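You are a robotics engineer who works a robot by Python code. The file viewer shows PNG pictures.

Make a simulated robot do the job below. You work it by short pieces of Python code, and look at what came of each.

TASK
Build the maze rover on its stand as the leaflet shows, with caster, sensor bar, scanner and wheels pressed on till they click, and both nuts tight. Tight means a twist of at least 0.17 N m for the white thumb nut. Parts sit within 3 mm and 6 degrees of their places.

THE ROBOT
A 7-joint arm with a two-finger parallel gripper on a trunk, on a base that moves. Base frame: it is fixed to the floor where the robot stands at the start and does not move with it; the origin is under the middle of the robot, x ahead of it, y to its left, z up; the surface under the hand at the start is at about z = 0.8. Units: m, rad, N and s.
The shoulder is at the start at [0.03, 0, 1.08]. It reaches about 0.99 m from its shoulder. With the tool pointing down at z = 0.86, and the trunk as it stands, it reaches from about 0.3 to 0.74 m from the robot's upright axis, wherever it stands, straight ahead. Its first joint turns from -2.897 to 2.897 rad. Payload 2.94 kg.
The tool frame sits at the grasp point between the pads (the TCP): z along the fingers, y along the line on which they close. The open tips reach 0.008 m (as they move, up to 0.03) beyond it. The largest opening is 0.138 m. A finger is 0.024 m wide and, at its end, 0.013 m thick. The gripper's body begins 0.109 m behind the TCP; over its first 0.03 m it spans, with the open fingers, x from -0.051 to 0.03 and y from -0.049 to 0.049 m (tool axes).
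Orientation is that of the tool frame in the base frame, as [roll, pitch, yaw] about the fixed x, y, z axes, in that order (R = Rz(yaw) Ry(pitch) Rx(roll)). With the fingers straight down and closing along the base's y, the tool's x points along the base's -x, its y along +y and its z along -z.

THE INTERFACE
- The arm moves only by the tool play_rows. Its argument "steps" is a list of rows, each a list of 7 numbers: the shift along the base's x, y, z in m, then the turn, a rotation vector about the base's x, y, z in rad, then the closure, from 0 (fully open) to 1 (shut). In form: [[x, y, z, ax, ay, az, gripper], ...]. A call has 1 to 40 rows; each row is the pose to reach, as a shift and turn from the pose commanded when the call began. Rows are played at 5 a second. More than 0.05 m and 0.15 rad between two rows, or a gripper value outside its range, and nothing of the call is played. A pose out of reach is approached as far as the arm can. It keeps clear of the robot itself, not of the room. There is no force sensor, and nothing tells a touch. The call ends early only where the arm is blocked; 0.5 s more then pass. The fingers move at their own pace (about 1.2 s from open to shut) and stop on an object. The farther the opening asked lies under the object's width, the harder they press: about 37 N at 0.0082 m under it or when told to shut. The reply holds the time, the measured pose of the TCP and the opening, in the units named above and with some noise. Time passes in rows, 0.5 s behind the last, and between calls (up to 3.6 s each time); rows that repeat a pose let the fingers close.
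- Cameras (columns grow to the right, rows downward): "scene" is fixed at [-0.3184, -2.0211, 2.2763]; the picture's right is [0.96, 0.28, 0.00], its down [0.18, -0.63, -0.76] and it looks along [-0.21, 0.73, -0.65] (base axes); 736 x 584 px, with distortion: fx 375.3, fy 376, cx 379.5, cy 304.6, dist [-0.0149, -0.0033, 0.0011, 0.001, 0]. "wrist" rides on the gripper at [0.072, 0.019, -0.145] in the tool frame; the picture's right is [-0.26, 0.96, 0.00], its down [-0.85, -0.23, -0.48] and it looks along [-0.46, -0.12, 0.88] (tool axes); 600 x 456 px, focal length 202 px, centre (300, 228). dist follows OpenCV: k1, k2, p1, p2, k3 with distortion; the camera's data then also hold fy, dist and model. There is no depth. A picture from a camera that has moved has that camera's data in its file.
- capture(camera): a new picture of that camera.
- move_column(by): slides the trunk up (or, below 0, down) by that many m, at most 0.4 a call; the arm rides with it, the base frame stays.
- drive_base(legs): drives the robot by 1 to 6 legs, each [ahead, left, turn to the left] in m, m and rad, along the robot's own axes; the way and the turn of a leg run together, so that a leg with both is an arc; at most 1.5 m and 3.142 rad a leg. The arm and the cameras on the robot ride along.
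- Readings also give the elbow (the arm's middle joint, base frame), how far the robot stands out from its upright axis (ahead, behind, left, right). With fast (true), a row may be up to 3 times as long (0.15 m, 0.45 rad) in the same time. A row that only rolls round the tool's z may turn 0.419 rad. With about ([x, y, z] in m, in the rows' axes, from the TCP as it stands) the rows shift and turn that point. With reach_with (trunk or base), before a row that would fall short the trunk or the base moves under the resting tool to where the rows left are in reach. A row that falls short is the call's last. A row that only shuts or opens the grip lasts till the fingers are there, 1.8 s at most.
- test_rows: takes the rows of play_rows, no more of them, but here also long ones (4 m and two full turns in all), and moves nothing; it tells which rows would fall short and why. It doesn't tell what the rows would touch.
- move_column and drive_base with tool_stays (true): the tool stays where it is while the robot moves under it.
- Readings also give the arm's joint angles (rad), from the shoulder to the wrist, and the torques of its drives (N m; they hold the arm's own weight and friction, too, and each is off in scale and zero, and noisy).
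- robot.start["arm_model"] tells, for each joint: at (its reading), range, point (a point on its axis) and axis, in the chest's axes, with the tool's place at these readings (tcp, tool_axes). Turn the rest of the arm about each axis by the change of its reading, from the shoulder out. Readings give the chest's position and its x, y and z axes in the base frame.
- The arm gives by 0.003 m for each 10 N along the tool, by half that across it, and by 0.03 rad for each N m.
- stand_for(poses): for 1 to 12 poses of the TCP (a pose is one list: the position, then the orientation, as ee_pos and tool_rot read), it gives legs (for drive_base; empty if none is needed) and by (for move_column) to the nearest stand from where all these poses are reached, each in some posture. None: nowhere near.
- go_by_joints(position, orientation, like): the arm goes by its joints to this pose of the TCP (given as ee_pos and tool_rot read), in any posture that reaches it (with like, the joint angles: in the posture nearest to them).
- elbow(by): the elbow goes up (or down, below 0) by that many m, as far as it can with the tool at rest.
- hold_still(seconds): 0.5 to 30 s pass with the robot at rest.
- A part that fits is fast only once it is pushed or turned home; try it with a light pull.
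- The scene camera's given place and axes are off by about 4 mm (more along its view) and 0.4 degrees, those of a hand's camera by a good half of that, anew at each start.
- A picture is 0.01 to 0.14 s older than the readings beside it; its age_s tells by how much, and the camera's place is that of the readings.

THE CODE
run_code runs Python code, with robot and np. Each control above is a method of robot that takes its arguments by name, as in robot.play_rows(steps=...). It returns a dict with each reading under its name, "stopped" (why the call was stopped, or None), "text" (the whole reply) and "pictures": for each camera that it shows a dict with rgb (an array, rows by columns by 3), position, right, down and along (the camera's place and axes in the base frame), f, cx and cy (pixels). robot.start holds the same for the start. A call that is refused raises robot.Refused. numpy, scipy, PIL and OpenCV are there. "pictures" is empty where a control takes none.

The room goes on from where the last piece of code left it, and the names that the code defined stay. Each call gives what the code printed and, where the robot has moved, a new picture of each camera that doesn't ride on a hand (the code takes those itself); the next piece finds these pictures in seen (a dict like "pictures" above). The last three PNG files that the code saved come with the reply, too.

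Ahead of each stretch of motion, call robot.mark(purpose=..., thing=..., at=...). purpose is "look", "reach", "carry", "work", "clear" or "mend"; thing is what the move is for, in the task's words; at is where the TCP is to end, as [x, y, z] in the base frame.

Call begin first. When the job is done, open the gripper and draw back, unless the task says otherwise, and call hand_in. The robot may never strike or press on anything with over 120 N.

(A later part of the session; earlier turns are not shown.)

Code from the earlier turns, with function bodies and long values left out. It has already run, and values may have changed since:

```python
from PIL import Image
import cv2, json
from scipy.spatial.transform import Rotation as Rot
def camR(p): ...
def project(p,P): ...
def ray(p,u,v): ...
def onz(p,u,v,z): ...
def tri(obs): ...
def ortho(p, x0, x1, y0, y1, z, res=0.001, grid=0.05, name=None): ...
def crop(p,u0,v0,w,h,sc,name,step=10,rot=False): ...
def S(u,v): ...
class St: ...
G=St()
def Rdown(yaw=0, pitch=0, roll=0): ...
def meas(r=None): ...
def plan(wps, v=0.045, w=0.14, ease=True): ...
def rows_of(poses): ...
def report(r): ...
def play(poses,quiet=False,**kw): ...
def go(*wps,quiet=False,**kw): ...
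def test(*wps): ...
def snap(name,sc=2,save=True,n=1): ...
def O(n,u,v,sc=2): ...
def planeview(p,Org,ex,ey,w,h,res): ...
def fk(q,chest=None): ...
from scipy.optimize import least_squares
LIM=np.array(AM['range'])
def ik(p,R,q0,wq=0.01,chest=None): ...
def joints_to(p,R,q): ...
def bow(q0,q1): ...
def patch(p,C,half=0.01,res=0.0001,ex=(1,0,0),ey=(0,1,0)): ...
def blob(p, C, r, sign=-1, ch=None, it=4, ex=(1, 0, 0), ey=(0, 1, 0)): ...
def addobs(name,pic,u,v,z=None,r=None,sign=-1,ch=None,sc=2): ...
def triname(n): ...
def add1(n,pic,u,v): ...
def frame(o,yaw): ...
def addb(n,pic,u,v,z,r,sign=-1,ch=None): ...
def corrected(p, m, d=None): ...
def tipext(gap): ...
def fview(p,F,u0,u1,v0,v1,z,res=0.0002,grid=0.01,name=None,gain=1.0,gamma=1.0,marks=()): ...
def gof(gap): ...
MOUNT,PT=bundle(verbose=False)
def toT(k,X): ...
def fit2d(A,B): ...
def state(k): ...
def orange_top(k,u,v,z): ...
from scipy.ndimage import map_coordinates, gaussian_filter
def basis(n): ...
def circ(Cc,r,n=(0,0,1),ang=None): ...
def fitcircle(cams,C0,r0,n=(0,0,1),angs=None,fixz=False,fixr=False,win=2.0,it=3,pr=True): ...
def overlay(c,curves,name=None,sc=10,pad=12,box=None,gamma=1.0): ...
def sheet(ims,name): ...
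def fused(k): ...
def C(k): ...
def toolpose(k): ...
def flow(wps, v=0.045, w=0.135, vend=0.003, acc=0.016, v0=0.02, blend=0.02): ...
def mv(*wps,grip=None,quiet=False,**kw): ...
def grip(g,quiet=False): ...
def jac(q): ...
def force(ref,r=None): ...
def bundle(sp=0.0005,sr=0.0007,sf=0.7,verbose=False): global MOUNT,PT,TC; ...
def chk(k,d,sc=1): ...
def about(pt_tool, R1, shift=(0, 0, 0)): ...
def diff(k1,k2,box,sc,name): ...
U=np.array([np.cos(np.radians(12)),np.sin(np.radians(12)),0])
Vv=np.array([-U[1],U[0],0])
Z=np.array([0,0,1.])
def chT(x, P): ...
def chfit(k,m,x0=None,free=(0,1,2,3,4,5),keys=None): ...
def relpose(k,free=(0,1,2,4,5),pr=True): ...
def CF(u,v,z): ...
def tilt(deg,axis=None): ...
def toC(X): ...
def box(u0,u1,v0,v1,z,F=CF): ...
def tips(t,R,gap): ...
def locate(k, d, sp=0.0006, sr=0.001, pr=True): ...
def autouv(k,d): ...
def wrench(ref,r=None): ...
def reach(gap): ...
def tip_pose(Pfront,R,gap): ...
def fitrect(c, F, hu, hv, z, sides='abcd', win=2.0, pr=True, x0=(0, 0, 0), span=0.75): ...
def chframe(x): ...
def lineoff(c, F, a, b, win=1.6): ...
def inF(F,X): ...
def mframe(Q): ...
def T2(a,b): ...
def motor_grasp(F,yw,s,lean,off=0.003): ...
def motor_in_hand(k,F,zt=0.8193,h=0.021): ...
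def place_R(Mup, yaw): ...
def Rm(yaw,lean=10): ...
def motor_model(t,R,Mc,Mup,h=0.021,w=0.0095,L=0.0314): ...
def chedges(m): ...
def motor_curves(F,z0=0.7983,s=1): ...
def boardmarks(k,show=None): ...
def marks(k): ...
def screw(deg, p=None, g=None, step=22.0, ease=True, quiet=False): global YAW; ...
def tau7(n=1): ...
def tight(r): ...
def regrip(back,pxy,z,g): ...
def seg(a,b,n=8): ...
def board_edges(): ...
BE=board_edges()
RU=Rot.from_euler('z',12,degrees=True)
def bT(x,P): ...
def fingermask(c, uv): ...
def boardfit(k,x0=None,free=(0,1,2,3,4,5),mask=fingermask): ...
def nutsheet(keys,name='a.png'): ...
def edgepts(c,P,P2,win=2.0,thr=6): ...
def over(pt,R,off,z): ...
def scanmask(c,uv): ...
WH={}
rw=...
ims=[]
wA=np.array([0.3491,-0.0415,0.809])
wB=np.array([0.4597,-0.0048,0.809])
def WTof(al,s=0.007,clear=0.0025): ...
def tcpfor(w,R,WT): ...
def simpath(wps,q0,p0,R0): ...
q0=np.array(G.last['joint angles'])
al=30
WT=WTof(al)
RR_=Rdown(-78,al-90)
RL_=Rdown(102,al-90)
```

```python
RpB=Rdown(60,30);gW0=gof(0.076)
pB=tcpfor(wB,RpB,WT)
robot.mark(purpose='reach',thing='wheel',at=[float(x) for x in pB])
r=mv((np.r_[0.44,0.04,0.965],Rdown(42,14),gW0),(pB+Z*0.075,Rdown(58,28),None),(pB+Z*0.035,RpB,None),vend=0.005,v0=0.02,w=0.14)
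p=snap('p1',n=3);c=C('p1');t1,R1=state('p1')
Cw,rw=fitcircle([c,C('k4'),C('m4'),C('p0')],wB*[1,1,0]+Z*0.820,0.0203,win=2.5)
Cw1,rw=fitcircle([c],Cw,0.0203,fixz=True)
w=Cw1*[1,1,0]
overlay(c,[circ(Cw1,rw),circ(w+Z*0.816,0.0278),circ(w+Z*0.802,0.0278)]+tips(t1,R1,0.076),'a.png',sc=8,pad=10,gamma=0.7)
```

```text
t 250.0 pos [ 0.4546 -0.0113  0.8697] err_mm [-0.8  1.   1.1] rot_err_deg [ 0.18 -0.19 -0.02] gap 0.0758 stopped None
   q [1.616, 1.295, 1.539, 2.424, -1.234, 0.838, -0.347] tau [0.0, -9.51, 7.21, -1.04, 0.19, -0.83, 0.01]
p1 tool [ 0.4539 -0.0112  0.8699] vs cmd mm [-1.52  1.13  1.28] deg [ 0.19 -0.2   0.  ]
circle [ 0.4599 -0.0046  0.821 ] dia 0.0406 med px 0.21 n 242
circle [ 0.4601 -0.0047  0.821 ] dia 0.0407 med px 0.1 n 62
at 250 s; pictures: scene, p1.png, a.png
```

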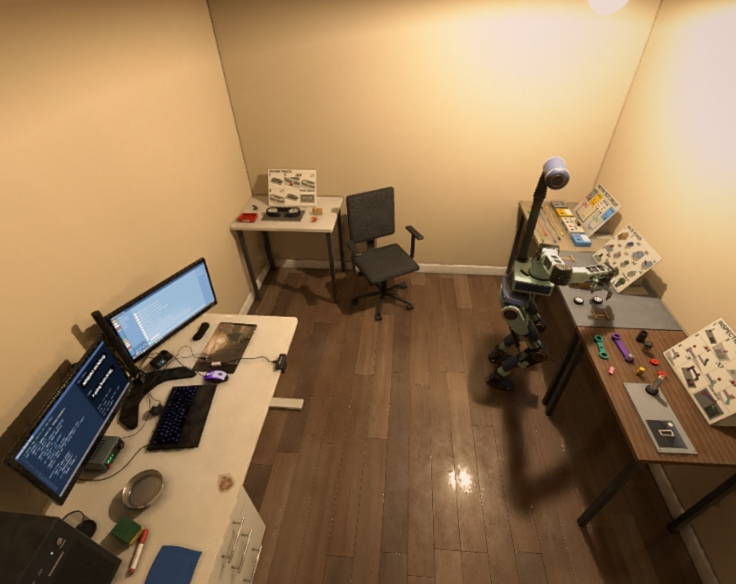

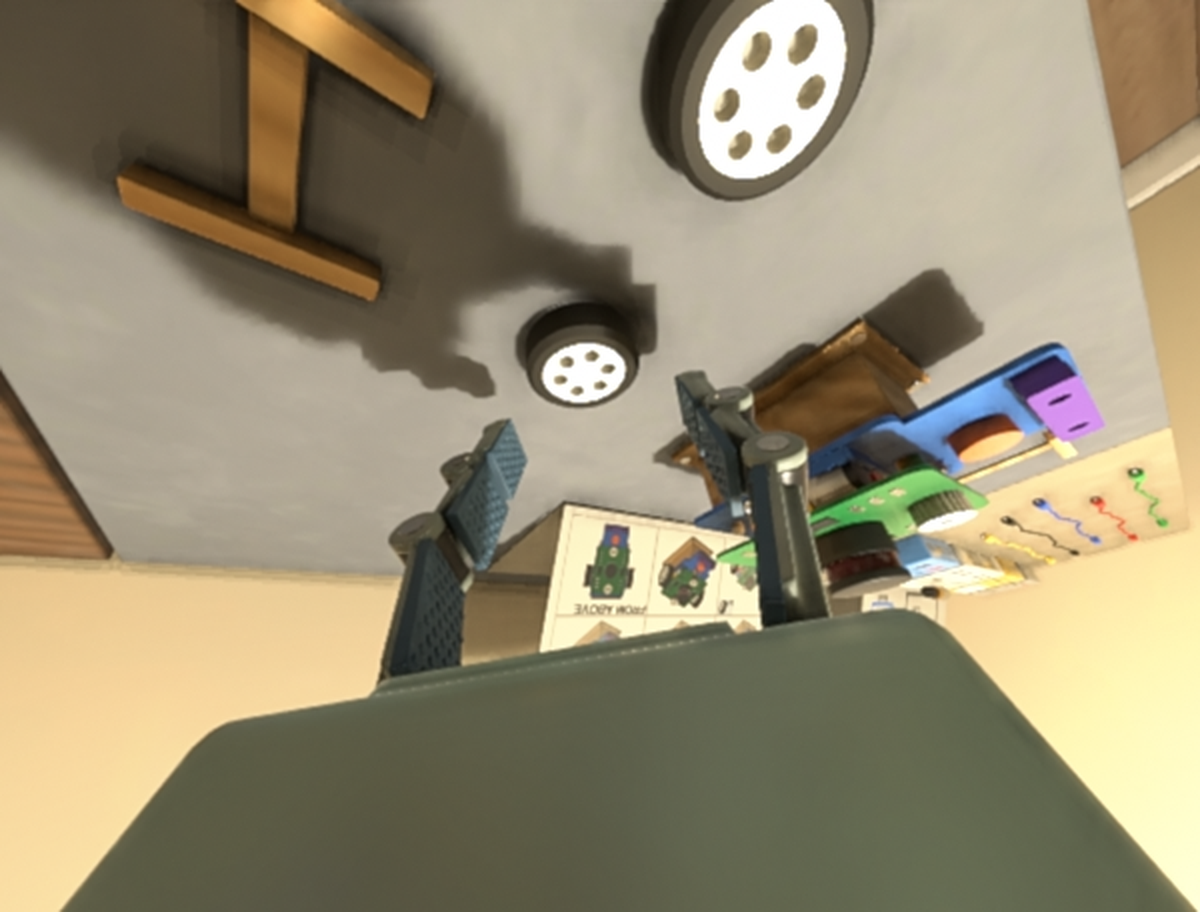

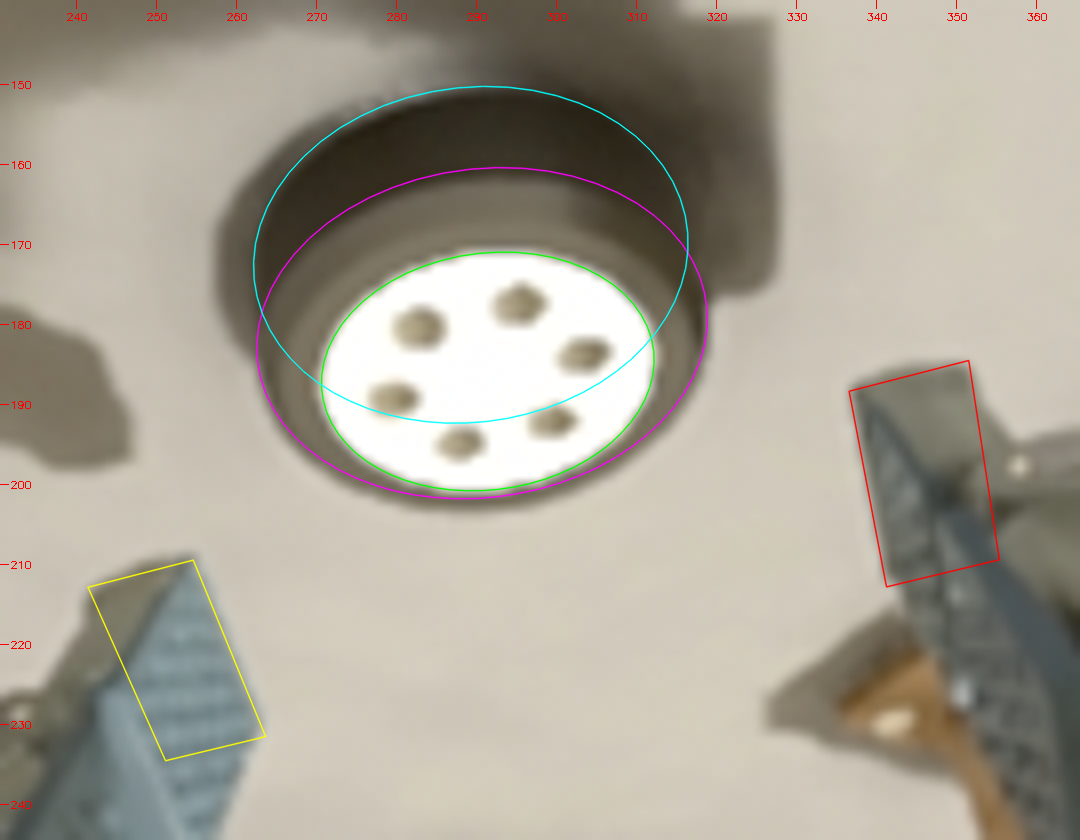

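```python
wB=np.array([0.4600,-0.0047,0.809]);pB=tcpfor(wB,RpB,WT)
r=mv((pB+[0.0007,-0.0005,0.0002],RpB,gof(0.070)),vend=0.002,v0=0.012,acc=0.008)
p=snap('p2',n=3,save=False);c=C('p2');t2,R2=state('p2')
Cw2,rw=fitcircle([c],wB*[1,1,0]+Z*0.821,0.0203,fixz=True);e=toT('p2',Cw2-Z*0.012);print(np.round(e*1000,2),np.round(WT*1000,2))
w=Cw2*[1,1,0]
overlay(c,[circ(Cw2,rw),circ(w+Z*0.8165,0.0278),circ(w+Z*0.803,0.0278)]+tips(t2,R2,0.070),'a.png',sc=8,pad=10,gamma=0.7)
print('lowest corner',min(x[:,2].min() for x in tips(t2,R2,0.055))-0.003)
```

```text
t 251.4 pos [ 0.4555 -0.0113  0.8324] err_mm [-0.9  1.4 -1.4] rot_err_deg [ 0.3  -0.21  0.01] gap 0.0701 stopped None
   q [1.583, 1.325, 1.424, 2.419, -1.344, 0.78, -0.33] tau [1.01, -9.41, 7.61, -0.26, 0.37, -0.72, -0.07]
p2 tool [ 0.4558 -0.0104  0.8326] vs cmd mm [-0.55  2.31 -1.18] deg [ 0.33 -0.2   0.05]
circle [ 0.4589 -0.0054  0.821 ] dia 0.0399 med px 0.1 n 62
[ 6.9  -0.16 23.33] [ 4.81  0.   25.63]
lowest corner 0.7995669803374069
at 251 s; pictures: scene, a.png
```

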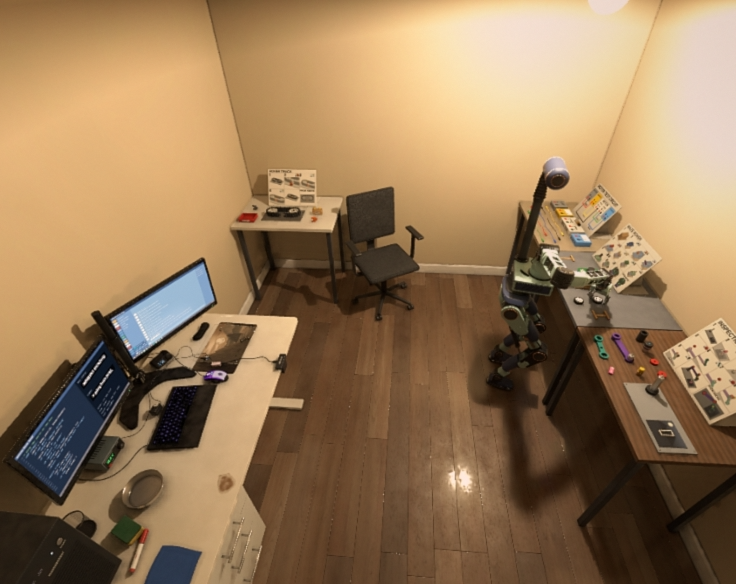

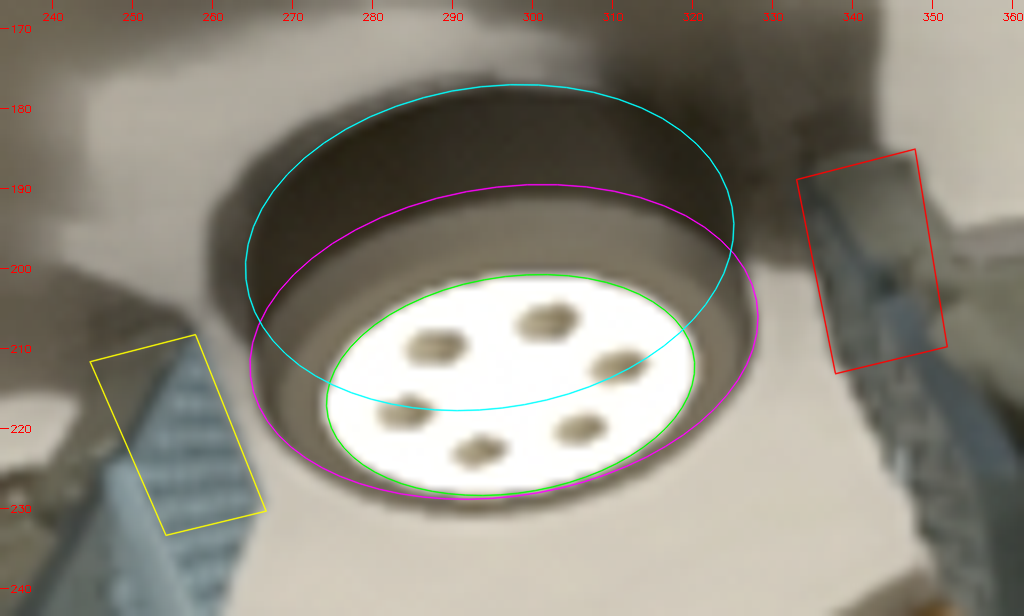

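```python
gW=gof(0.043)
r=grip(gW)
p=snap('p3',n=4,save=False);c=C('p3');t3,R3=state('p3')
Cw3,rw=fitcircle([c],Cw2,0.0203,fixz=True);print(np.round(toT('p3',Cw3)*1000,2))
Cw3b,rw=fitcircle([c],Cw2,0.02,fixr=True);print(np.round(toT('p3',Cw3b)*1000,2))
w=Cw3*[1,1,0]
overlay(c,[circ(Cw3,rw),circ(w+Z*0.8165,0.0275),circ(w+Z*0.803,0.0275)],'a.png',sc=10,pad=18,gamma=0.6)
```

```text
t 252.1 pos [ 0.4555 -0.0114  0.8324] err_mm [-0.9  1.3 -1.4] rot_err_deg [ 0.28 -0.25 -0.02] gap 0.0557 stopped None
   q [1.585, 1.325, 1.424, 2.419, -1.344, 0.78, -0.33] tau [0.61, -10.01, 7.57, 0.5, 0.25, -0.79, 0.0]
p3 tool [ 0.4559 -0.0105  0.8326] vs cmd mm [-0.52  2.19 -1.18] deg [ 0.31 -0.23  0.03]
circle [ 0.4586 -0.0052  0.821 ] dia 0.04 med px 0.09 n 62
[ 0.73  0.27 13.04]
circle [ 0.4587 -0.0051  0.8209] dia 0.04 med px 0.1 n 62
[ 0.66  0.24 13.18]
at 252 s; pictures: scene, a.png
```

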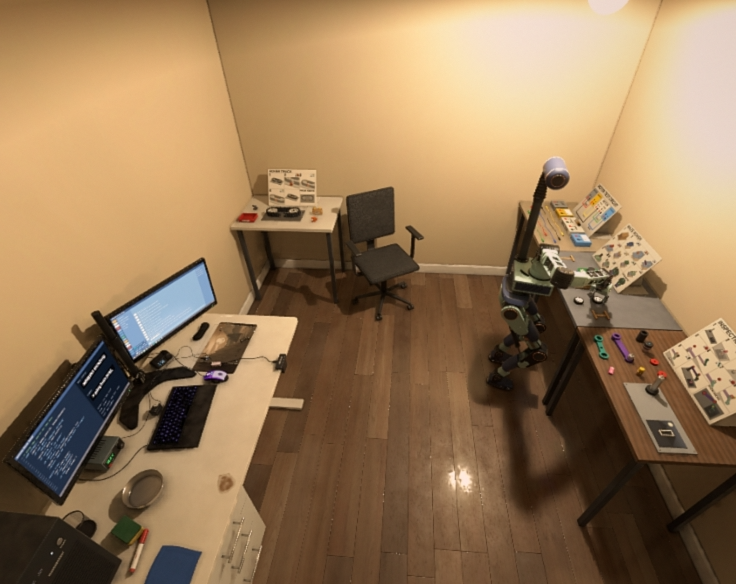

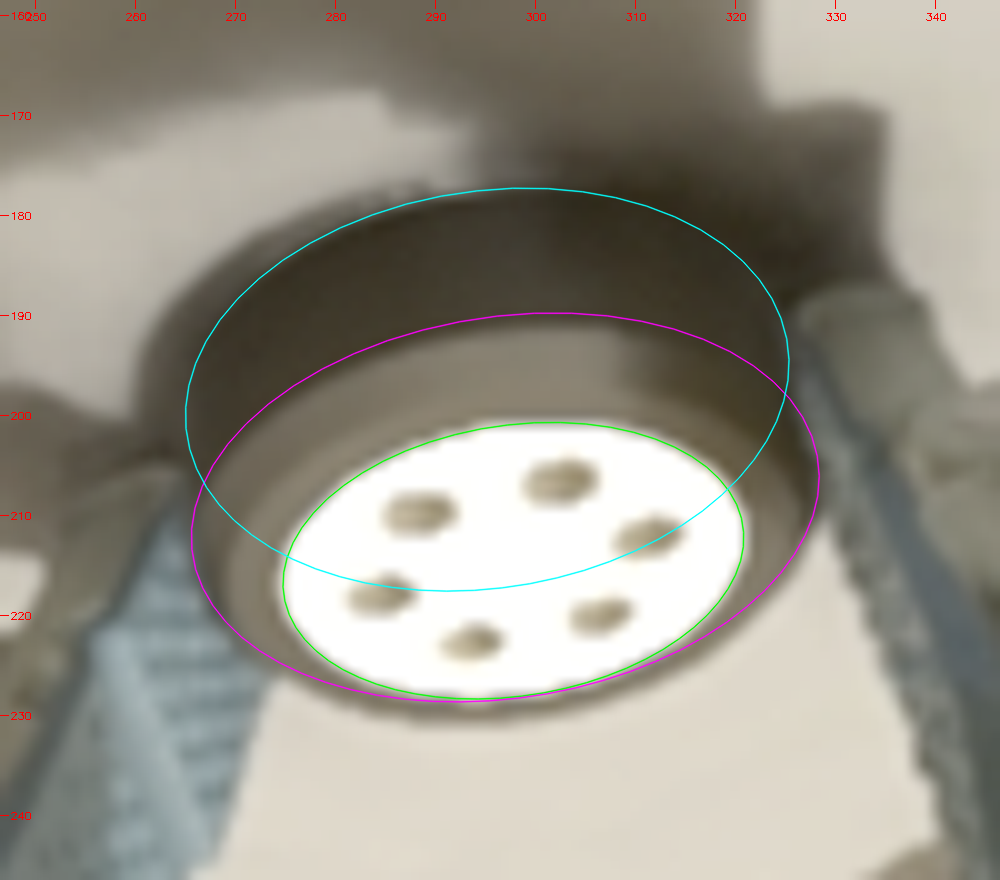

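```python
def spots(c,Cc,ex=(1,0,0),ey=(0,1,0),rr=0.0125):
    ex=np.array(ex,float);ey=np.array(ey,float)
    a=np.radians(np.arange(0,360,2));P=Cc+rr*(np.cos(a)[:,None]*ex+np.sin(a)[:,None]*ey);uv=project(c,P)
    g=map_coordinates(c['rgb'].astype(float).mean(-1),[uv[:,1],uv[:,0]],order=1)
    ph=np.angle((-(g-g.mean())*np.exp(6j*a)).sum())/6
    out=[]
    for i in range(6):
        X=Cc+rr*(np.cos(ph+i*np.pi/3)*ex+np.sin(ph+i*np.pi/3)*ey)
        for _ in range(4):
            im,A,B=patch(c,X,0.0055,0.0002,ex,ey);g=im.mean(-1);d=np.hypot(A,B)
            bg=np.median(g[(d>0.0042)&(d<0.0052)]);pk=np.percentile(g[d<0.003],20)
            w=np.clip((bg-g)/(bg-pk)-0.12,0,0.3)*(d<0.0048)
            X=X+ex*(w*A).sum()/w.sum()+ey*(w*B).sum()/w.sum()
        out.append(X)
    out=np.array(out);m=out.mean(0);z=(out-m)@ex+1j*((out-m)@ey);k=np.exp(1j*np.arange(6)*np.pi/3);s=(z*k.conj()).mean();s2=(z*k).mean()
    return m,abs(s),np.degrees(np.angle(s)),np.abs(z-s*k).mean(),abs(s2),out
for zz in(0.820,):
  for nm,w0,ks in(('B',wB,('k4','m4','p0','p1','p2','p3')),('A',wA,('k4','m4','p0','p1','p2'))):
    for k in ks:
        cc=C(k);m,r_,ph,res,ell,_=spots(cc,w0*[1,1,0]+Z*zz)
        Ch,rh=fitcircle([cc],m,0.0202,fixz=True,pr=False)
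        print(nm,k,'cam h',round(cc['position'][2]-zz,3),np.round(m,4),'ring mm',round(r_*1000,2),'ph',round(ph,1),'res',round(res*1000,2),'ell',round(ell*1000,2),'hub',np.round(Ch[:2],4),round(rh*2000,2))
```

```text
B k4 cam h 0.299 [ 0.4606 -0.0047  0.82  ] ring mm 11.95 ph 27.6 res 0.1 ell 0.08 hub [ 0.4606 -0.0049] 40.28
B m4 cam h 0.299 [ 0.459 -0.005  0.82 ] ring mm 11.91 ph 27.6 res 0.12 ell 0.05 hub [ 0.4593 -0.005 ] 40.98
B p0 cam h 0.298 [ 0.4598 -0.0058  0.82  ] ring mm 12.0 ph 27.4 res 0.16 ell 0.13 hub [ 0.4595 -0.0058] 41.06
B p1 cam h 0.14 [ 0.4602 -0.0043  0.82  ] ring mm 12.04 ph 27.4 res 0.05 ell 0.03 hub [ 0.4607 -0.0039] 40.93
B p2 cam h 0.102 [ 0.4592 -0.0048  0.82  ] ring mm 11.9 ph 27.5 res 0.05 ell 0.03 hub [ 0.4598 -0.0043] 40.32
B p3 cam h 0.102 [ 0.4589 -0.0047  0.82  ] ring mm 11.88 ph 27.5 res 0.08 ell 0.06 hub [ 0.4595 -0.0041] 40.35
A k4 cam h 0.299 [ 0.3499 -0.041   0.82  ] ring mm 11.97 ph 21.6 res 0.09 ell 0.05 hub [ 0.35  -0.041] 40.89
A m4 cam h 0.299 [ 0.3487 -0.0408  0.82  ] ring mm 11.93 ph 21.5 res 0.09 ell 0.06 hub [ 0.3486 -0.0412] 41.39
A p0 cam h 0.298 [ 0.3486 -0.042   0.82  ] ring mm 11.99 ph 21.6 res 0.13 ell 0.11 hub [ 0.3488 -0.0419] 40.65
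A p1 cam h 0.14 [ 0.3486 -0.0404  0.82  ] ring mm 11.96 ph 21.5 res 0.11 ell 0.1 hub [ 0.3487 -0.0403] 40.28
A p2 cam h 0.102 [ 0.3488 -0.0406  0.82  ] ring mm 11.94 ph 21.5 res 0.02 ell 0.01 hub [ 0.3487 -0.0402] 39.77
at 252 s; pictures: none, as the robot has not moved
```

```python
HUB=toT('p3',np.array([0.4597,-0.0038,0.8197]));AX=R3.inv().apply([0,0,-1]);print(HUB,AX,np.degrees(np.arctan2(AX[0],AX[2])))
def shaft(s,u=-0.0365,z=0.874,v0=0.052,v1=0.067,r=0.003,F=CF):
    return [circ(F(u,s*v1,z),r,Vv),circ(F(u,s*v0,z),r,Vv)]
ims=[]
for k,s in(('p1',-1),('p2',-1),('p3',-1),('n1',-1),('k1',1),('k2',1),('k5',-1),('j6',1)):
    cc=C(k);u,v=project(cc,CF(-0.0365,s*0.06,0.874));u=int(np.clip(u,21,578));v=int(np.clip(v,21,434))
    a=overlay(cc,shaft(s),None,sc=8,box=(u-20,v-20,u+20,v+20));cv2.putText(a,k,(130,310),0,0.8,(255,255,0),2);ims.append(a)
Image.fromarray(np.vstack([np.hstack(ims[:4]),np.hstack(ims[4:])])).save('a.png')
crop(C('p3'),320,160,260,170,5,'b.png')
```

```text
[-1.25420228e-04  2.46987090e-05  1.50516917e-02] [5.05792498e-01 6.98452401e-04 8.62654891e-01] 30.383982462604326
at 252 s; pictures: a.png, b.png
```

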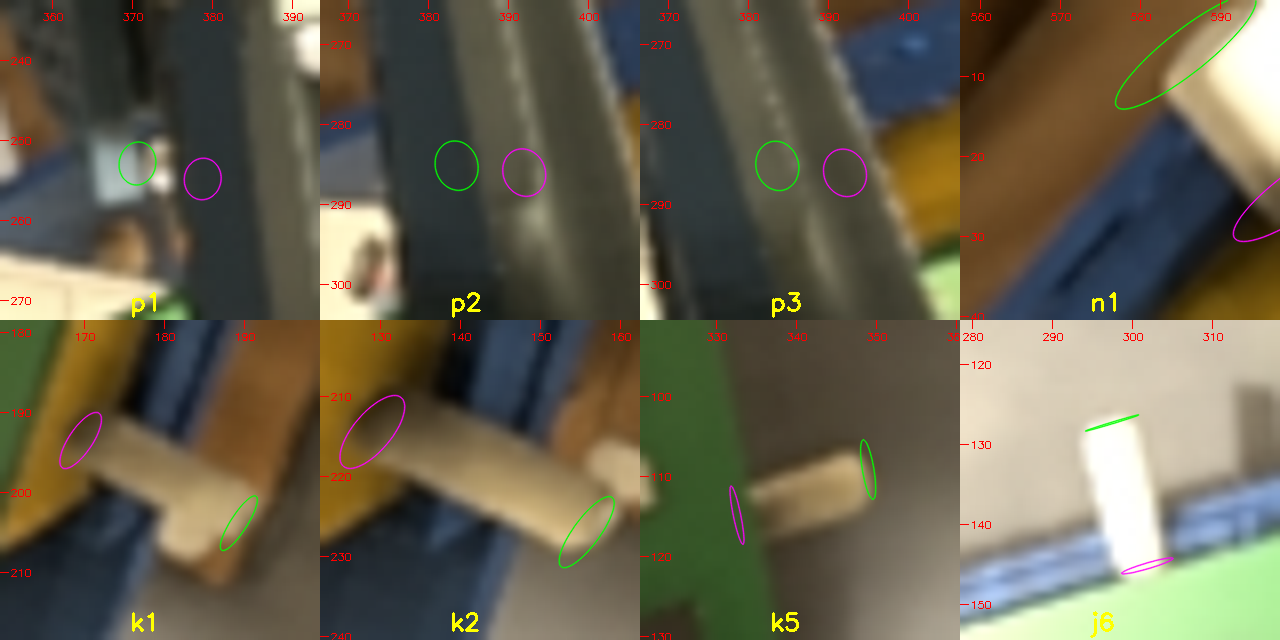

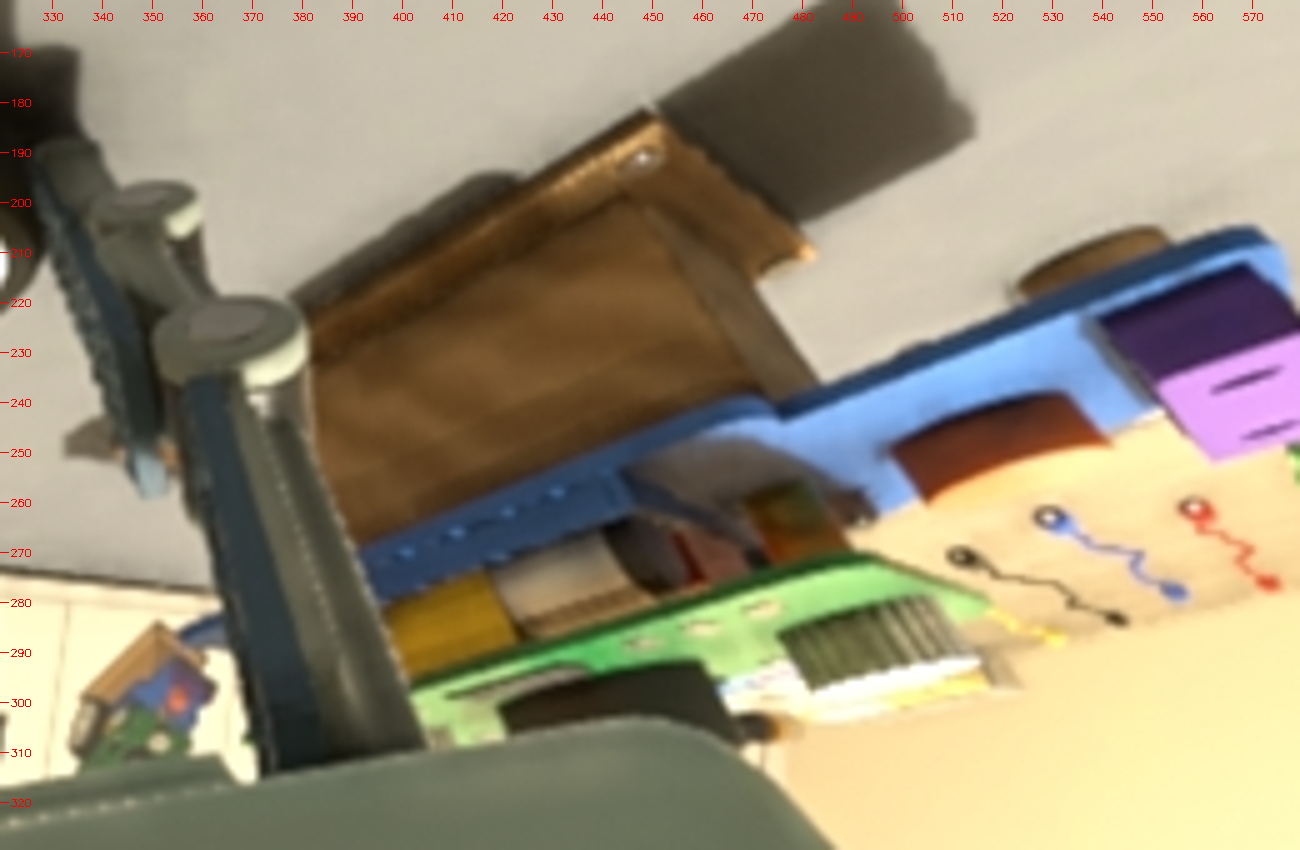

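```python
BF={}
def nomask(c,uv): return np.zeros(len(uv),bool)
def widemask(c,uv):
    poly=np.array([(236,208),(275,186),(340,182),(372,196),(385,225),(430,330),(175,345),(195,255)],np.int32)
    return np.array([cv2.pointPolygonTest(poly,(float(a),float(b)),False)>=0 for a,b in uv])
for k,mk in(('j6',fingermask),('k0',widemask),('k1',nomask),('k2',nomask),('k4',fingermask),('k5',fingermask),('k8',fingermask),('k10',fingermask),('k11',fingermask),('k15',fingermask),('m0',widemask),('m5',fingermask),('m8',fingermask),('n0',widemask),('n4',scanmask),('n5',scanmask),('n7',scanmask),('p0',widemask)):
    try:
        xx,e,n=boardfit(k,x0=np.array([-0.0004,0,-0.0006,0,0,-0.005]),free=(0,1,5),mask=mk)
        BF[k]=xx;print(k,np.round(xx[:2]*1000,2),round(np.degrees(xx[5]),2),round(e,2),n,'cam',np.round(toC(C(k)['position'])*1000))
    except Exception as ex: print(k,'fail',ex)
def shaftlines(c,xx,s,u,z,r=0.003,va=0.057,vb=0.064):
    P=bT(xx,seg([u,s*va,z],[u,s*vb,z],7));ax=P[-1]-P[0];n=np.cross(ax,P[3]-c['position']);n/=np.linalg.norm(n)
    return P+n*r,P-n*r
def shaftobs(k,s,u=0.0175,z=-0.0135):
    c=C(k);xx=BF[k];A,B=shaftlines(c,xx,s,u,z);ea=edgepts(c,A,None,2.0,12);eb=edgepts(c,B,None,2.0,12)
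    if ea[2].sum()<5 or eb[2].sum()<5: return None
    ok=ea[2]&eb[2];mid=((ea[0]+eb[0])/2)[ok];wd=np.linalg.norm(ea[0]-eb[0],axis=1)[ok];w0=np.linalg.norm(project(c,A)-project(c,B),axis=1)[ok]
    if ok.sum()<4 or wd.std()>0.35: return None
    return mid,np.median(wd/w0)*6
for s,ks in((1,('j6','k0','k1','k2','k4','k5','k10','m0','m8','n0','n4','n5','n7','p0')),(-1,('k4','k5','k8','m5','m0','k11'))):
    O={k:shaftobs(k,s) for k in ks if k in BF};O={k:o for k,o in O.items() if o is not None}
    def res(y,k):
        c=C(k);P=project(c,bT(BF[k],[[y[0],s*0.055,y[1]],[y[0],s*0.066,y[1]]]));t=P[1]-P[0];nn=np.array([t[1],-t[0]])/np.linalg.norm(t);return ((O[k][0]-P[0])@nn).mean()
    so=least_squares(lambda y:[res(y,k) for k in O],[0.0175,-0.0135],x_scale=0.001,loss='soft_l1',f_scale=0.3)
    print('side',s,np.round(so.x*1000,2),{k:(round(res(so.x,k),2),round(O[k][1],1)) for k in O})
```

```text
j6 [ 0.7  -0.41] 1.09 0.22 138 cam [ -32.   72. 1070.]
k0 [-0.52 -0.6 ] -0.59 0.2 143 cam [ -34.   71. 1108.]
k1 [ 0.77 -0.39] -0.1 0.37 186 cam [-131.  108. 1017.]
k2 [ 0.16 -0.16] -0.93 0.41 94 cam [-130.  108.  979.]
k4 [0.65 0.09] 0.14 0.25 280 cam [ -36.  -34. 1119.]
k5 [-0.37 -0.2 ] 0.04 0.29 279 cam [ -31.  -24. 1083.]
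k8 [-0.94  0.11] -0.03 0.21 270 cam [ -32.  -24. 1072.]
k10 [ 0.55 -0.45] -0.32 0.2 133 cam [-150.   57. 1071.]
k11 [-0.46 -0.02] -0.24 0.2 224 cam [ -35.   34. 1070.]
k15 [-0.47 -1.14] -0.62 0.21 246 cam [ -35.   33. 1069.]
m0 [-1.05 -0.25] -0.63 0.2 233 cam [ -34.   32. 1100.]
m5 [0.06 0.05] -1.09 0.32 45 cam [  62.  -25. 1083.]
m8 [-0.06 -0.42] 0.36 0.17 63 cam [  58.   36. 1070.]
n0 [-1.45 -0.19] 0.19 0.28 75 cam [  45.   55. 1104.]
n4 [ 0.09 -0.37] -0.59 0.2 148 cam [-125.   22. 1092.]
n5 [ 0.11 -0.23] -0.65 0.19 151 cam [-124.   21. 1090.]
n7 [0.08 0.66] -0.62 0.21 133 cam [-125.   23. 1071.]
p0 [-0.52 -0.18] -0.63 0.19 157 cam [-126.   21. 1118.]
side 1 [ 16.67 -14.28] {'j6': (np.float64(-0.66), np.float64(6.3)), 'k0': (np.float64(0.12), np.float64(6.4)), 'k4': (np.float64(-0.05), np.float64(5.7)), 'k5': (np.float64(0.03), np.float64(5.5)), 'k10': (np.float64(-0.02), np.float64(5.8)), 'm0': (np.float64(0.02), np.float64(5.9)), 'm8': (np.float64(0.68), np.float64(5.5)), 'n0': (np.float64(-0.3), np.float64(5.9)), 'n4': (np.float64(0.04), np.float64(6.0)), 'n5': (np.float64(0.0), np.float64(6.0)), 'n7': (np.float64(0.07), np.float64(6.1)), 'p0': (np.float64(0.07), np.float64(6.0))}
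side -1 [ 16.87 -11.48] {'k4': (np.float64(0.21), np.float64(6.0)), 'k5': (np.float64(0.44), np.float64(5.9)), 'k8': (np.float64(-0.12), np.float64(5.8)), 'm5': (np.float64(-0.0), np.float64(5.1)), 'm0': (np.float64(-0.12), np.float64(6.2)), 'k11': (np.float64(-0.26), np.float64(6.1))}
at 252 s; pictures: none, as the robot has not moved
```

```python
xb=np.array([-0.0003,0.0,-0.0006,0,0,np.radians(-0.6)])
def shaftpt(xx,s,v,z=-0.0141,u=0.0168): return bT(xx,[u,s*v,z])
def Rplace(s,AXt,xx):
    yaw=(-78 if s<0 else 102)+np.degrees(xx[5]);return Rdown(yaw,np.degrees(np.arctan2(AXt[0],AXt[2]))-90)
RR_=Rplace(-1,AX,xb);print('axis',np.round(RU.inv().apply(RR_.apply(AX)),4))
def tcpw(X,R): return np.array(X)-R.apply(HUB)     # TCP for the outer hub face at X
p_stand=tcpw(shaftpt(xb,-1,0.112),RR_)
Rmid=Rot.from_rotvec((RR_*G.R.inv()).as_rotvec()*0.6)*G.R
W=[(G.p+Z*0.022,G.R,None,0.02),(tcpw(CF(-0.038,-0.150,0.875),Rmid),Rmid,None),(p_stand,RR_,None)]
ps=flow(W,vend=0.003,v0=0.008,w=0.14);print(len(ps));print(robot.test_rows(steps=rows_of(ps[:40]))['text'])
KEY={'cam':[0.072,0.02,-0.145],'camtip':[0.095,0.025,-0.13],'kn+':[0,0.075,-0.045],'kn-':[0,-0.075,-0.045],'b1':[-0.051,0.049,-0.109],'b2':[-0.051,-0.049,-0.109],'wheel':HUB+AX*0.011}
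for n_,k_ in KEY.items():
    P=np.array([toC(p_+R_.apply(k_)) for p_,R_,g_ in ps]);print(n_,'min z',P[:,2].min().round(3),'max v',P[:,1].max().round(3),'at z',P[P[:,1].argmax(),2].round(3))
```

```text
axis [ 0.0112  0.9999 -0.    ]
22
every row is in reach
cam min z 0.939 max v -0.208 at z 1.035
camtip min z 0.914 max v -0.182 at z 1.041
kn+ min z 0.888 max v -0.121 at z 0.947
kn- min z 0.878 max v -0.163 at z 0.904
b1 min z 0.892 max v -0.149 at z 0.978
b2 min z 0.892 max v -0.215 at z 0.969
wheel min z 0.825 max v -0.101 at z 0.873
at 252 s; pictures: scene
```

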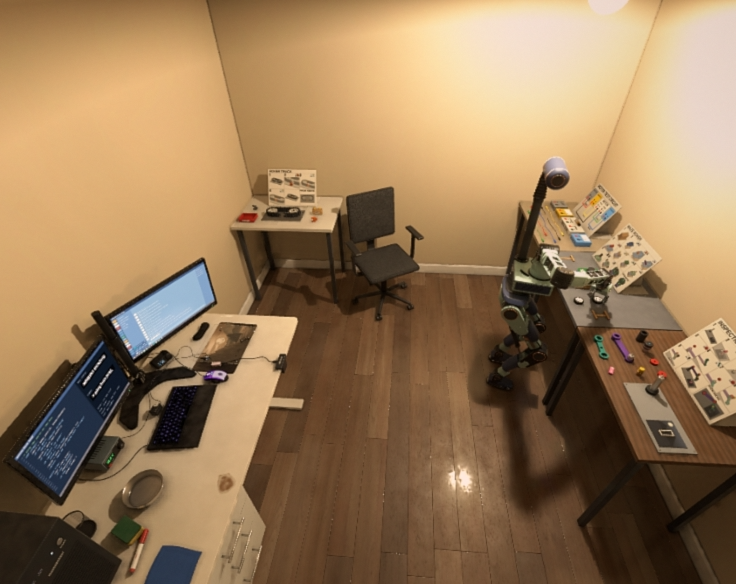

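```python
robot.mark(purpose='carry',thing='wheel',at=[float(x) for x in tcpw(shaftpt(xb,-1,0.079),RR_)])
r=play(ps)
p=snap('q0',n=4);c=C('q0');t0_,R0_=state('q0')
hub=t0_+R0_.apply(HUB);ax=R0_.apply(AX)
overlay(c,[circ(hub,0.02,ax),circ(hub+ax*0.004,0.028,ax),circ(hub+ax*0.018,0.028,ax),circ(shaftpt(xb,-1,0.067),0.003,Vv),circ(shaftpt(xb,-1,0.052),0.003,Vv)],'a.png',sc=8,pad=25,gamma=0.7)
```

```text
t 257.1 pos [0.4511 0.037  0.8813] err_mm [-0.8 -0.3  0.3] rot_err_deg [-0.14 -0.01 -0.07] gap 0.0557 stopped None
   q [1.29, 1.183, 1.1, 1.984, -0.113, 1.031, 1.189] tau [0.6, -12.64, 7.87, -0.4, 1.21, 0.61, -0.08]
q0 tool [0.4515 0.0371 0.8806] vs cmd mm [-0.46 -0.17 -0.44] deg [-0.11 -0.02 -0.02]
at 257 s; pictures: scene, q0.png, a.png
```

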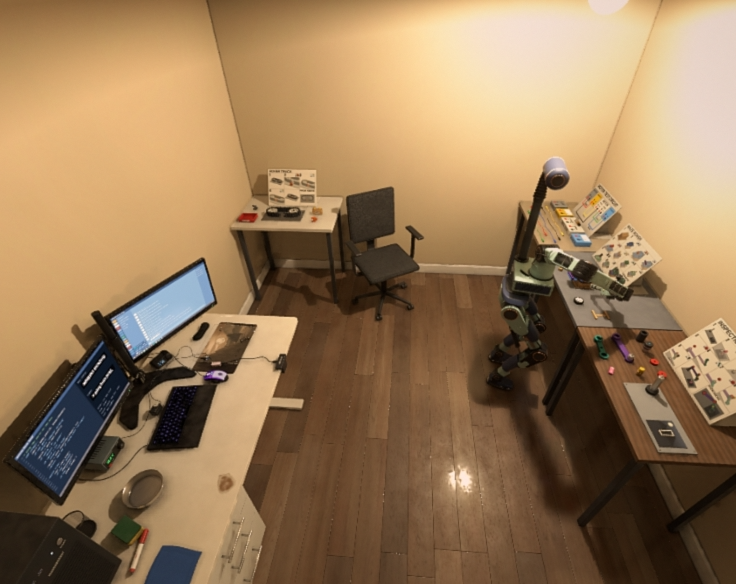

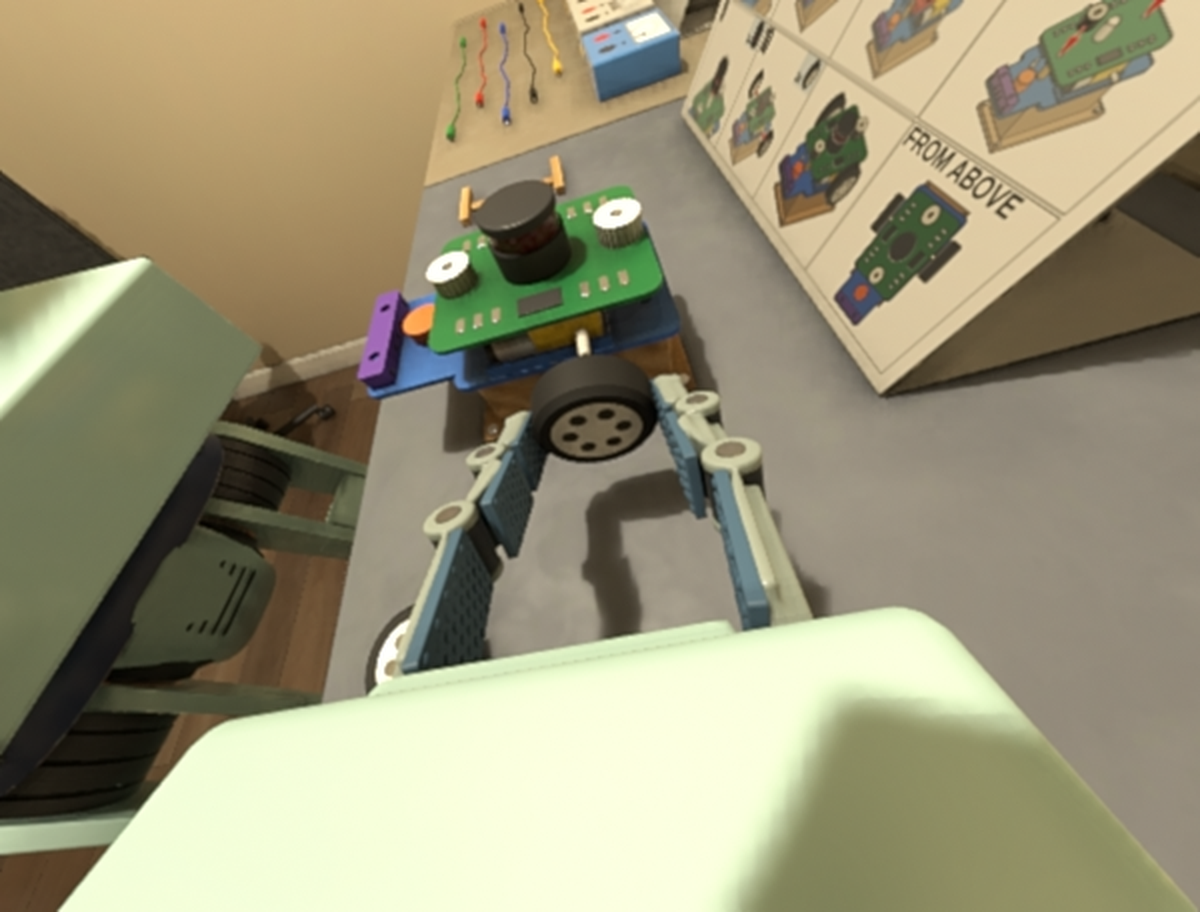

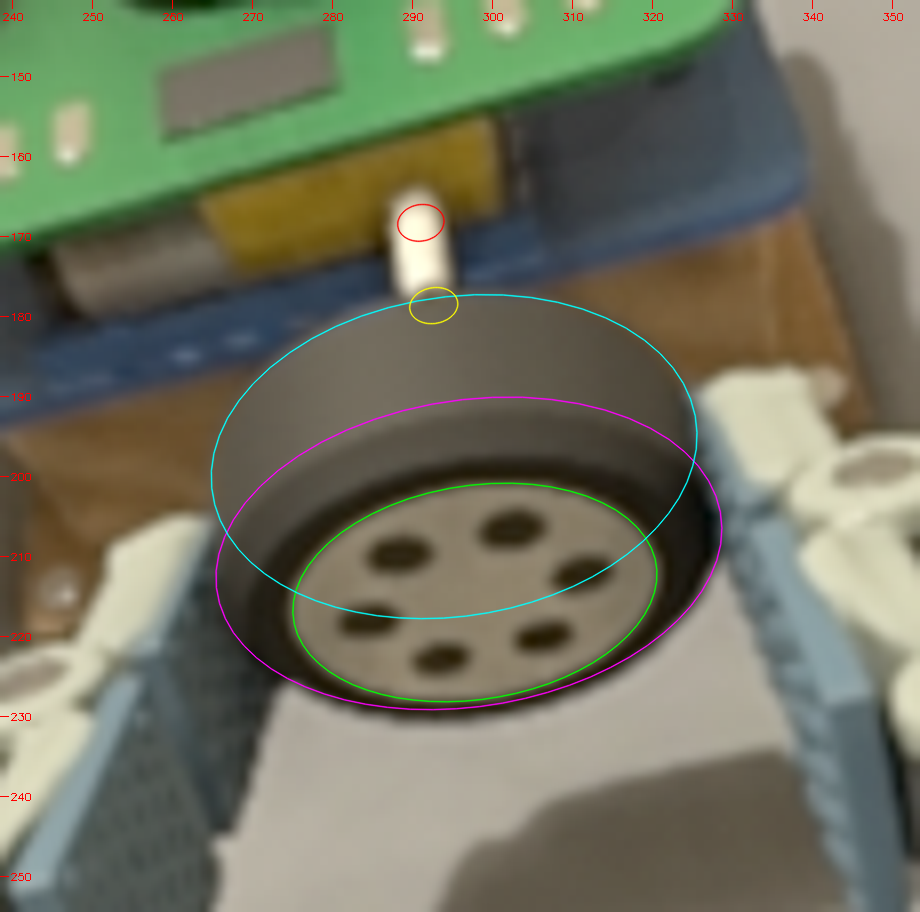

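```python
def wheelmask(c,uv):
    poly=np.array([(246,206),(262,190),(280,177),(300,174),(322,182),(345,184),(368,198),(385,225),(430,330),(175,345),(200,255)],np.int32)
    return np.array([cv2.pointPolygonTest(poly,(float(a),float(b)),False)>=0 for a,b in uv])
def wheelmeas(k,HUB,AX):
    c=C(k);t,R=toolpose(k);hub=t+R.apply(HUB);ax=R.apply(AX);e1,e2=basis(ax)
    m,r_,ph,res,ell,_=spots(c,hub,e1,e2);Ch,rh=fitcircle([c],hub,0.02,n=ax,fixz=True,pr=False)
    print('spots rel',np.round(RU.inv().apply(m-hub)*1000,2),'ring',round(r_*1000,2),'ell',round(ell*1000,2),'hub rel',np.round(RU.inv().apply(Ch-hub)*1000,2),'dia',round(rh*2000,2))
    return hub,ax
hub,ax=wheelmeas('q0',HUB,AX)
for free in((0,1,5),(0,1,2,5),(0,1,2,3,4,5)):
    xx,e,n=boardfit('q0',x0=xb,free=free,mask=wheelmask);print(free,np.round(xx[:3]*1000,2),np.round(np.degrees(xx[3:]),2),round(e,2),n,'shaft tip',np.round(toC(shaftpt(xx,-1,0.067))*1000,2))
print('wheel inner centre',np.round(toC(hub+ax*0.022)*1000,2))
xx,e,n=boardfit('q0',x0=xb,free=(0,1,5),mask=wheelmask);BF['q0']=xx
overlay(c,[bT(xx,P) for P in BE.values()]+[circ(shaftpt(xx,-1,0.067),0.003,Vv),circ(shaftpt(xx,-1,0.0505),0.003,Vv),circ(bT(xx,[0.048,0,0.012]),0.0123),circ(bT(xx,[-0.048,0,0.012]),0.0123),circ(bT(xx,[0,0,0.032]),0.0203)],'a.png',sc=9,box=(205,85,345,195))
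```

```text
spots rel [0.08 0.   0.8 ] ring 12.03 ell 0.06 hub rel [-0.05  0.   -0.05] dia 40.1
(0, 1, 5) [-0.83  2.55 -0.6 ] [ 0.    0.   -0.58] 0.32 246 shaft tip [-38.71 -64.11 873.3 ]
(0, 1, 2, 5) [-0.73  1.54 -0.08] [ 0.    0.   -0.56] 0.29 238 shaft tip [-38.59 -65.12 873.82]
(0, 1, 2, 3, 4, 5) [-0.74  1.22  0.06] [-0.06 -0.34 -0.53] 0.22 238 shaft tip [-38.48 -65.45 874.13]
wheel inner centre [-38.89 -89.76 872.79]
at 257 s; pictures: a.png
```

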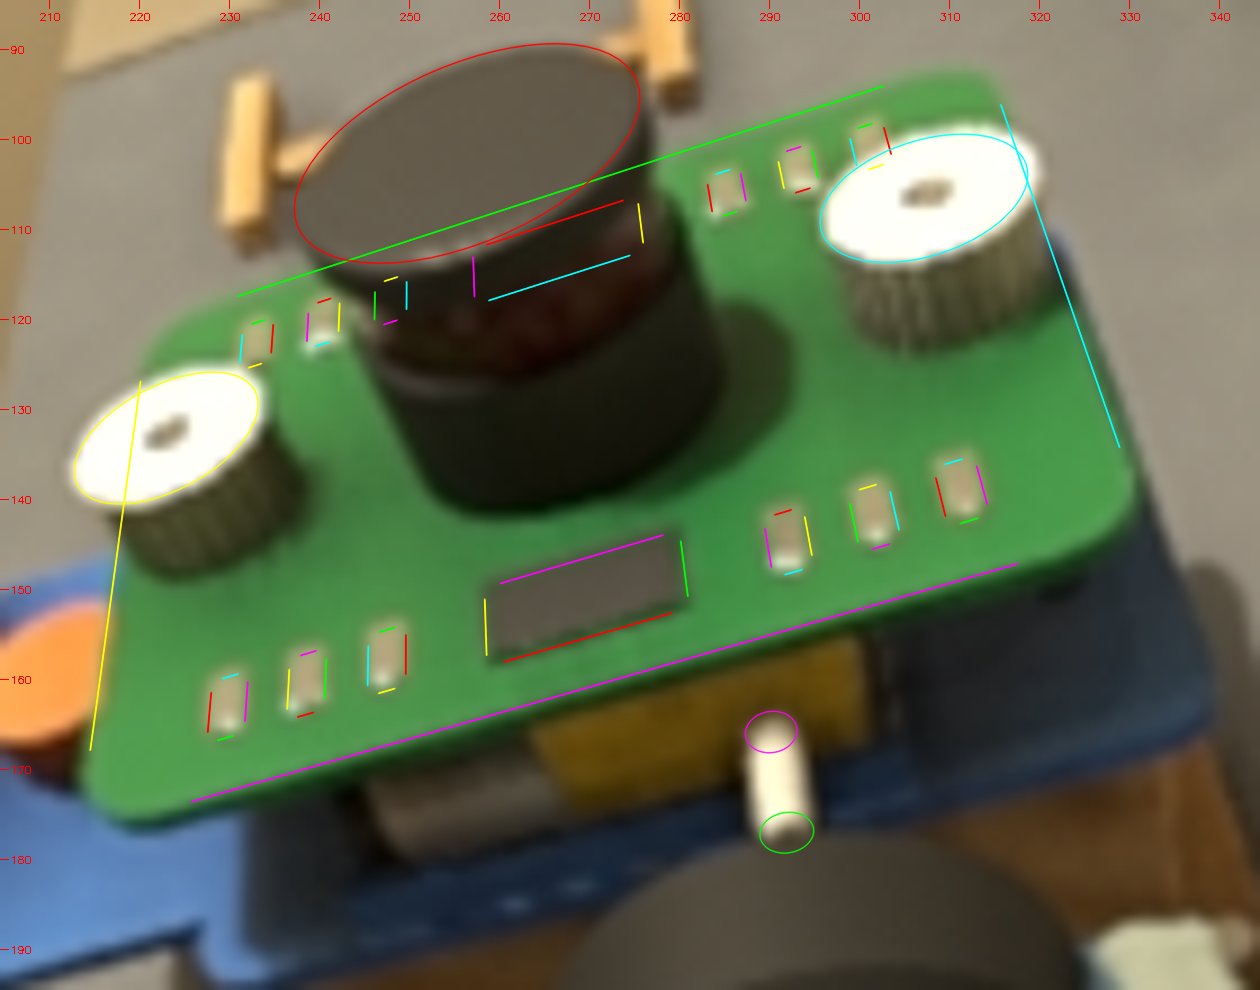

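```python
HUB=HUB+RR_.inv().apply([0,0,0.0004])
def check(k,s,HUB,AX,x0):
    t,R=toolpose(k);hub=t+R.apply(HUB);ax=R.apply(AX)
    xa,e,n=boardfit(k,x0=x0,free=(0,1,2,5),mask=wheelmask);xf,e2,n=boardfit(k,x0=xa,mask=wheelmask)
    d=[RU.inv().apply(shaftpt(x_,s,0.067)-(hub+ax*0.022)) for x_ in(xa,xf)]
    print(k,'board',np.round(xf[:3]*1000,2),np.round(np.degrees(xf[3:]),2),round(e2,2),n,'tip - wheel face (u,v,z)',np.round(d[0]*1000,2),np.round(d[1]*1000,2))
    return xa,xf,(d[0]+d[1])/2
xa,xf,d=check('q0',-1,HUB,AX,xb)
axw=RR_.apply(AX)
dd=RU.apply(d);lat=dd-axw*(dd@axw)
p_near=G.p+lat+axw*(dd@axw-0.0025)
r=mv((p_near,RR_,None,0.006),vend=0.0015,v0=0.004,acc=0.006)
p=snap('q1',n=4,save=False);c=C('q1');state('q1')
xa,xf,d=check('q1',-1,HUB,AX,xa)
crop(c,200,90,180,160,6,'a.png')
```

```text
q0 board [-0.73  1.2   0.11] [-0.04 -0.38 -0.54] 0.22 238 tip - wheel face (u,v,z) [ 0.31 24.64  0.63] [ 0.42 24.29  0.98]
t 258.3 pos [0.447  0.0594 0.8823] err_mm [-0.7  0.6  0.5] rot_err_deg [-0.14 -0.05  0.04] gap 0.0557 stopped None
   q [1.272, 1.187, 1.114, 2.032, -0.117, 0.97, 1.216] tau [0.61, -11.88, 7.6, -0.56, 1.28, 0.72, -0.08]
q1 tool [0.4468 0.0594 0.882 ] vs cmd mm [-0.92  0.57  0.21] deg [-0.12 -0.07  0.08]
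q1 board [-1.1   1.13  0.51] [ 0.05 -0.27 -0.55] 0.27 245 tip - wheel face (u,v,z) [ 0.02  1.55 -0.32] [ 0.03  1.46 -0.2 ]
at 258 s; pictures: scene, a.png
```

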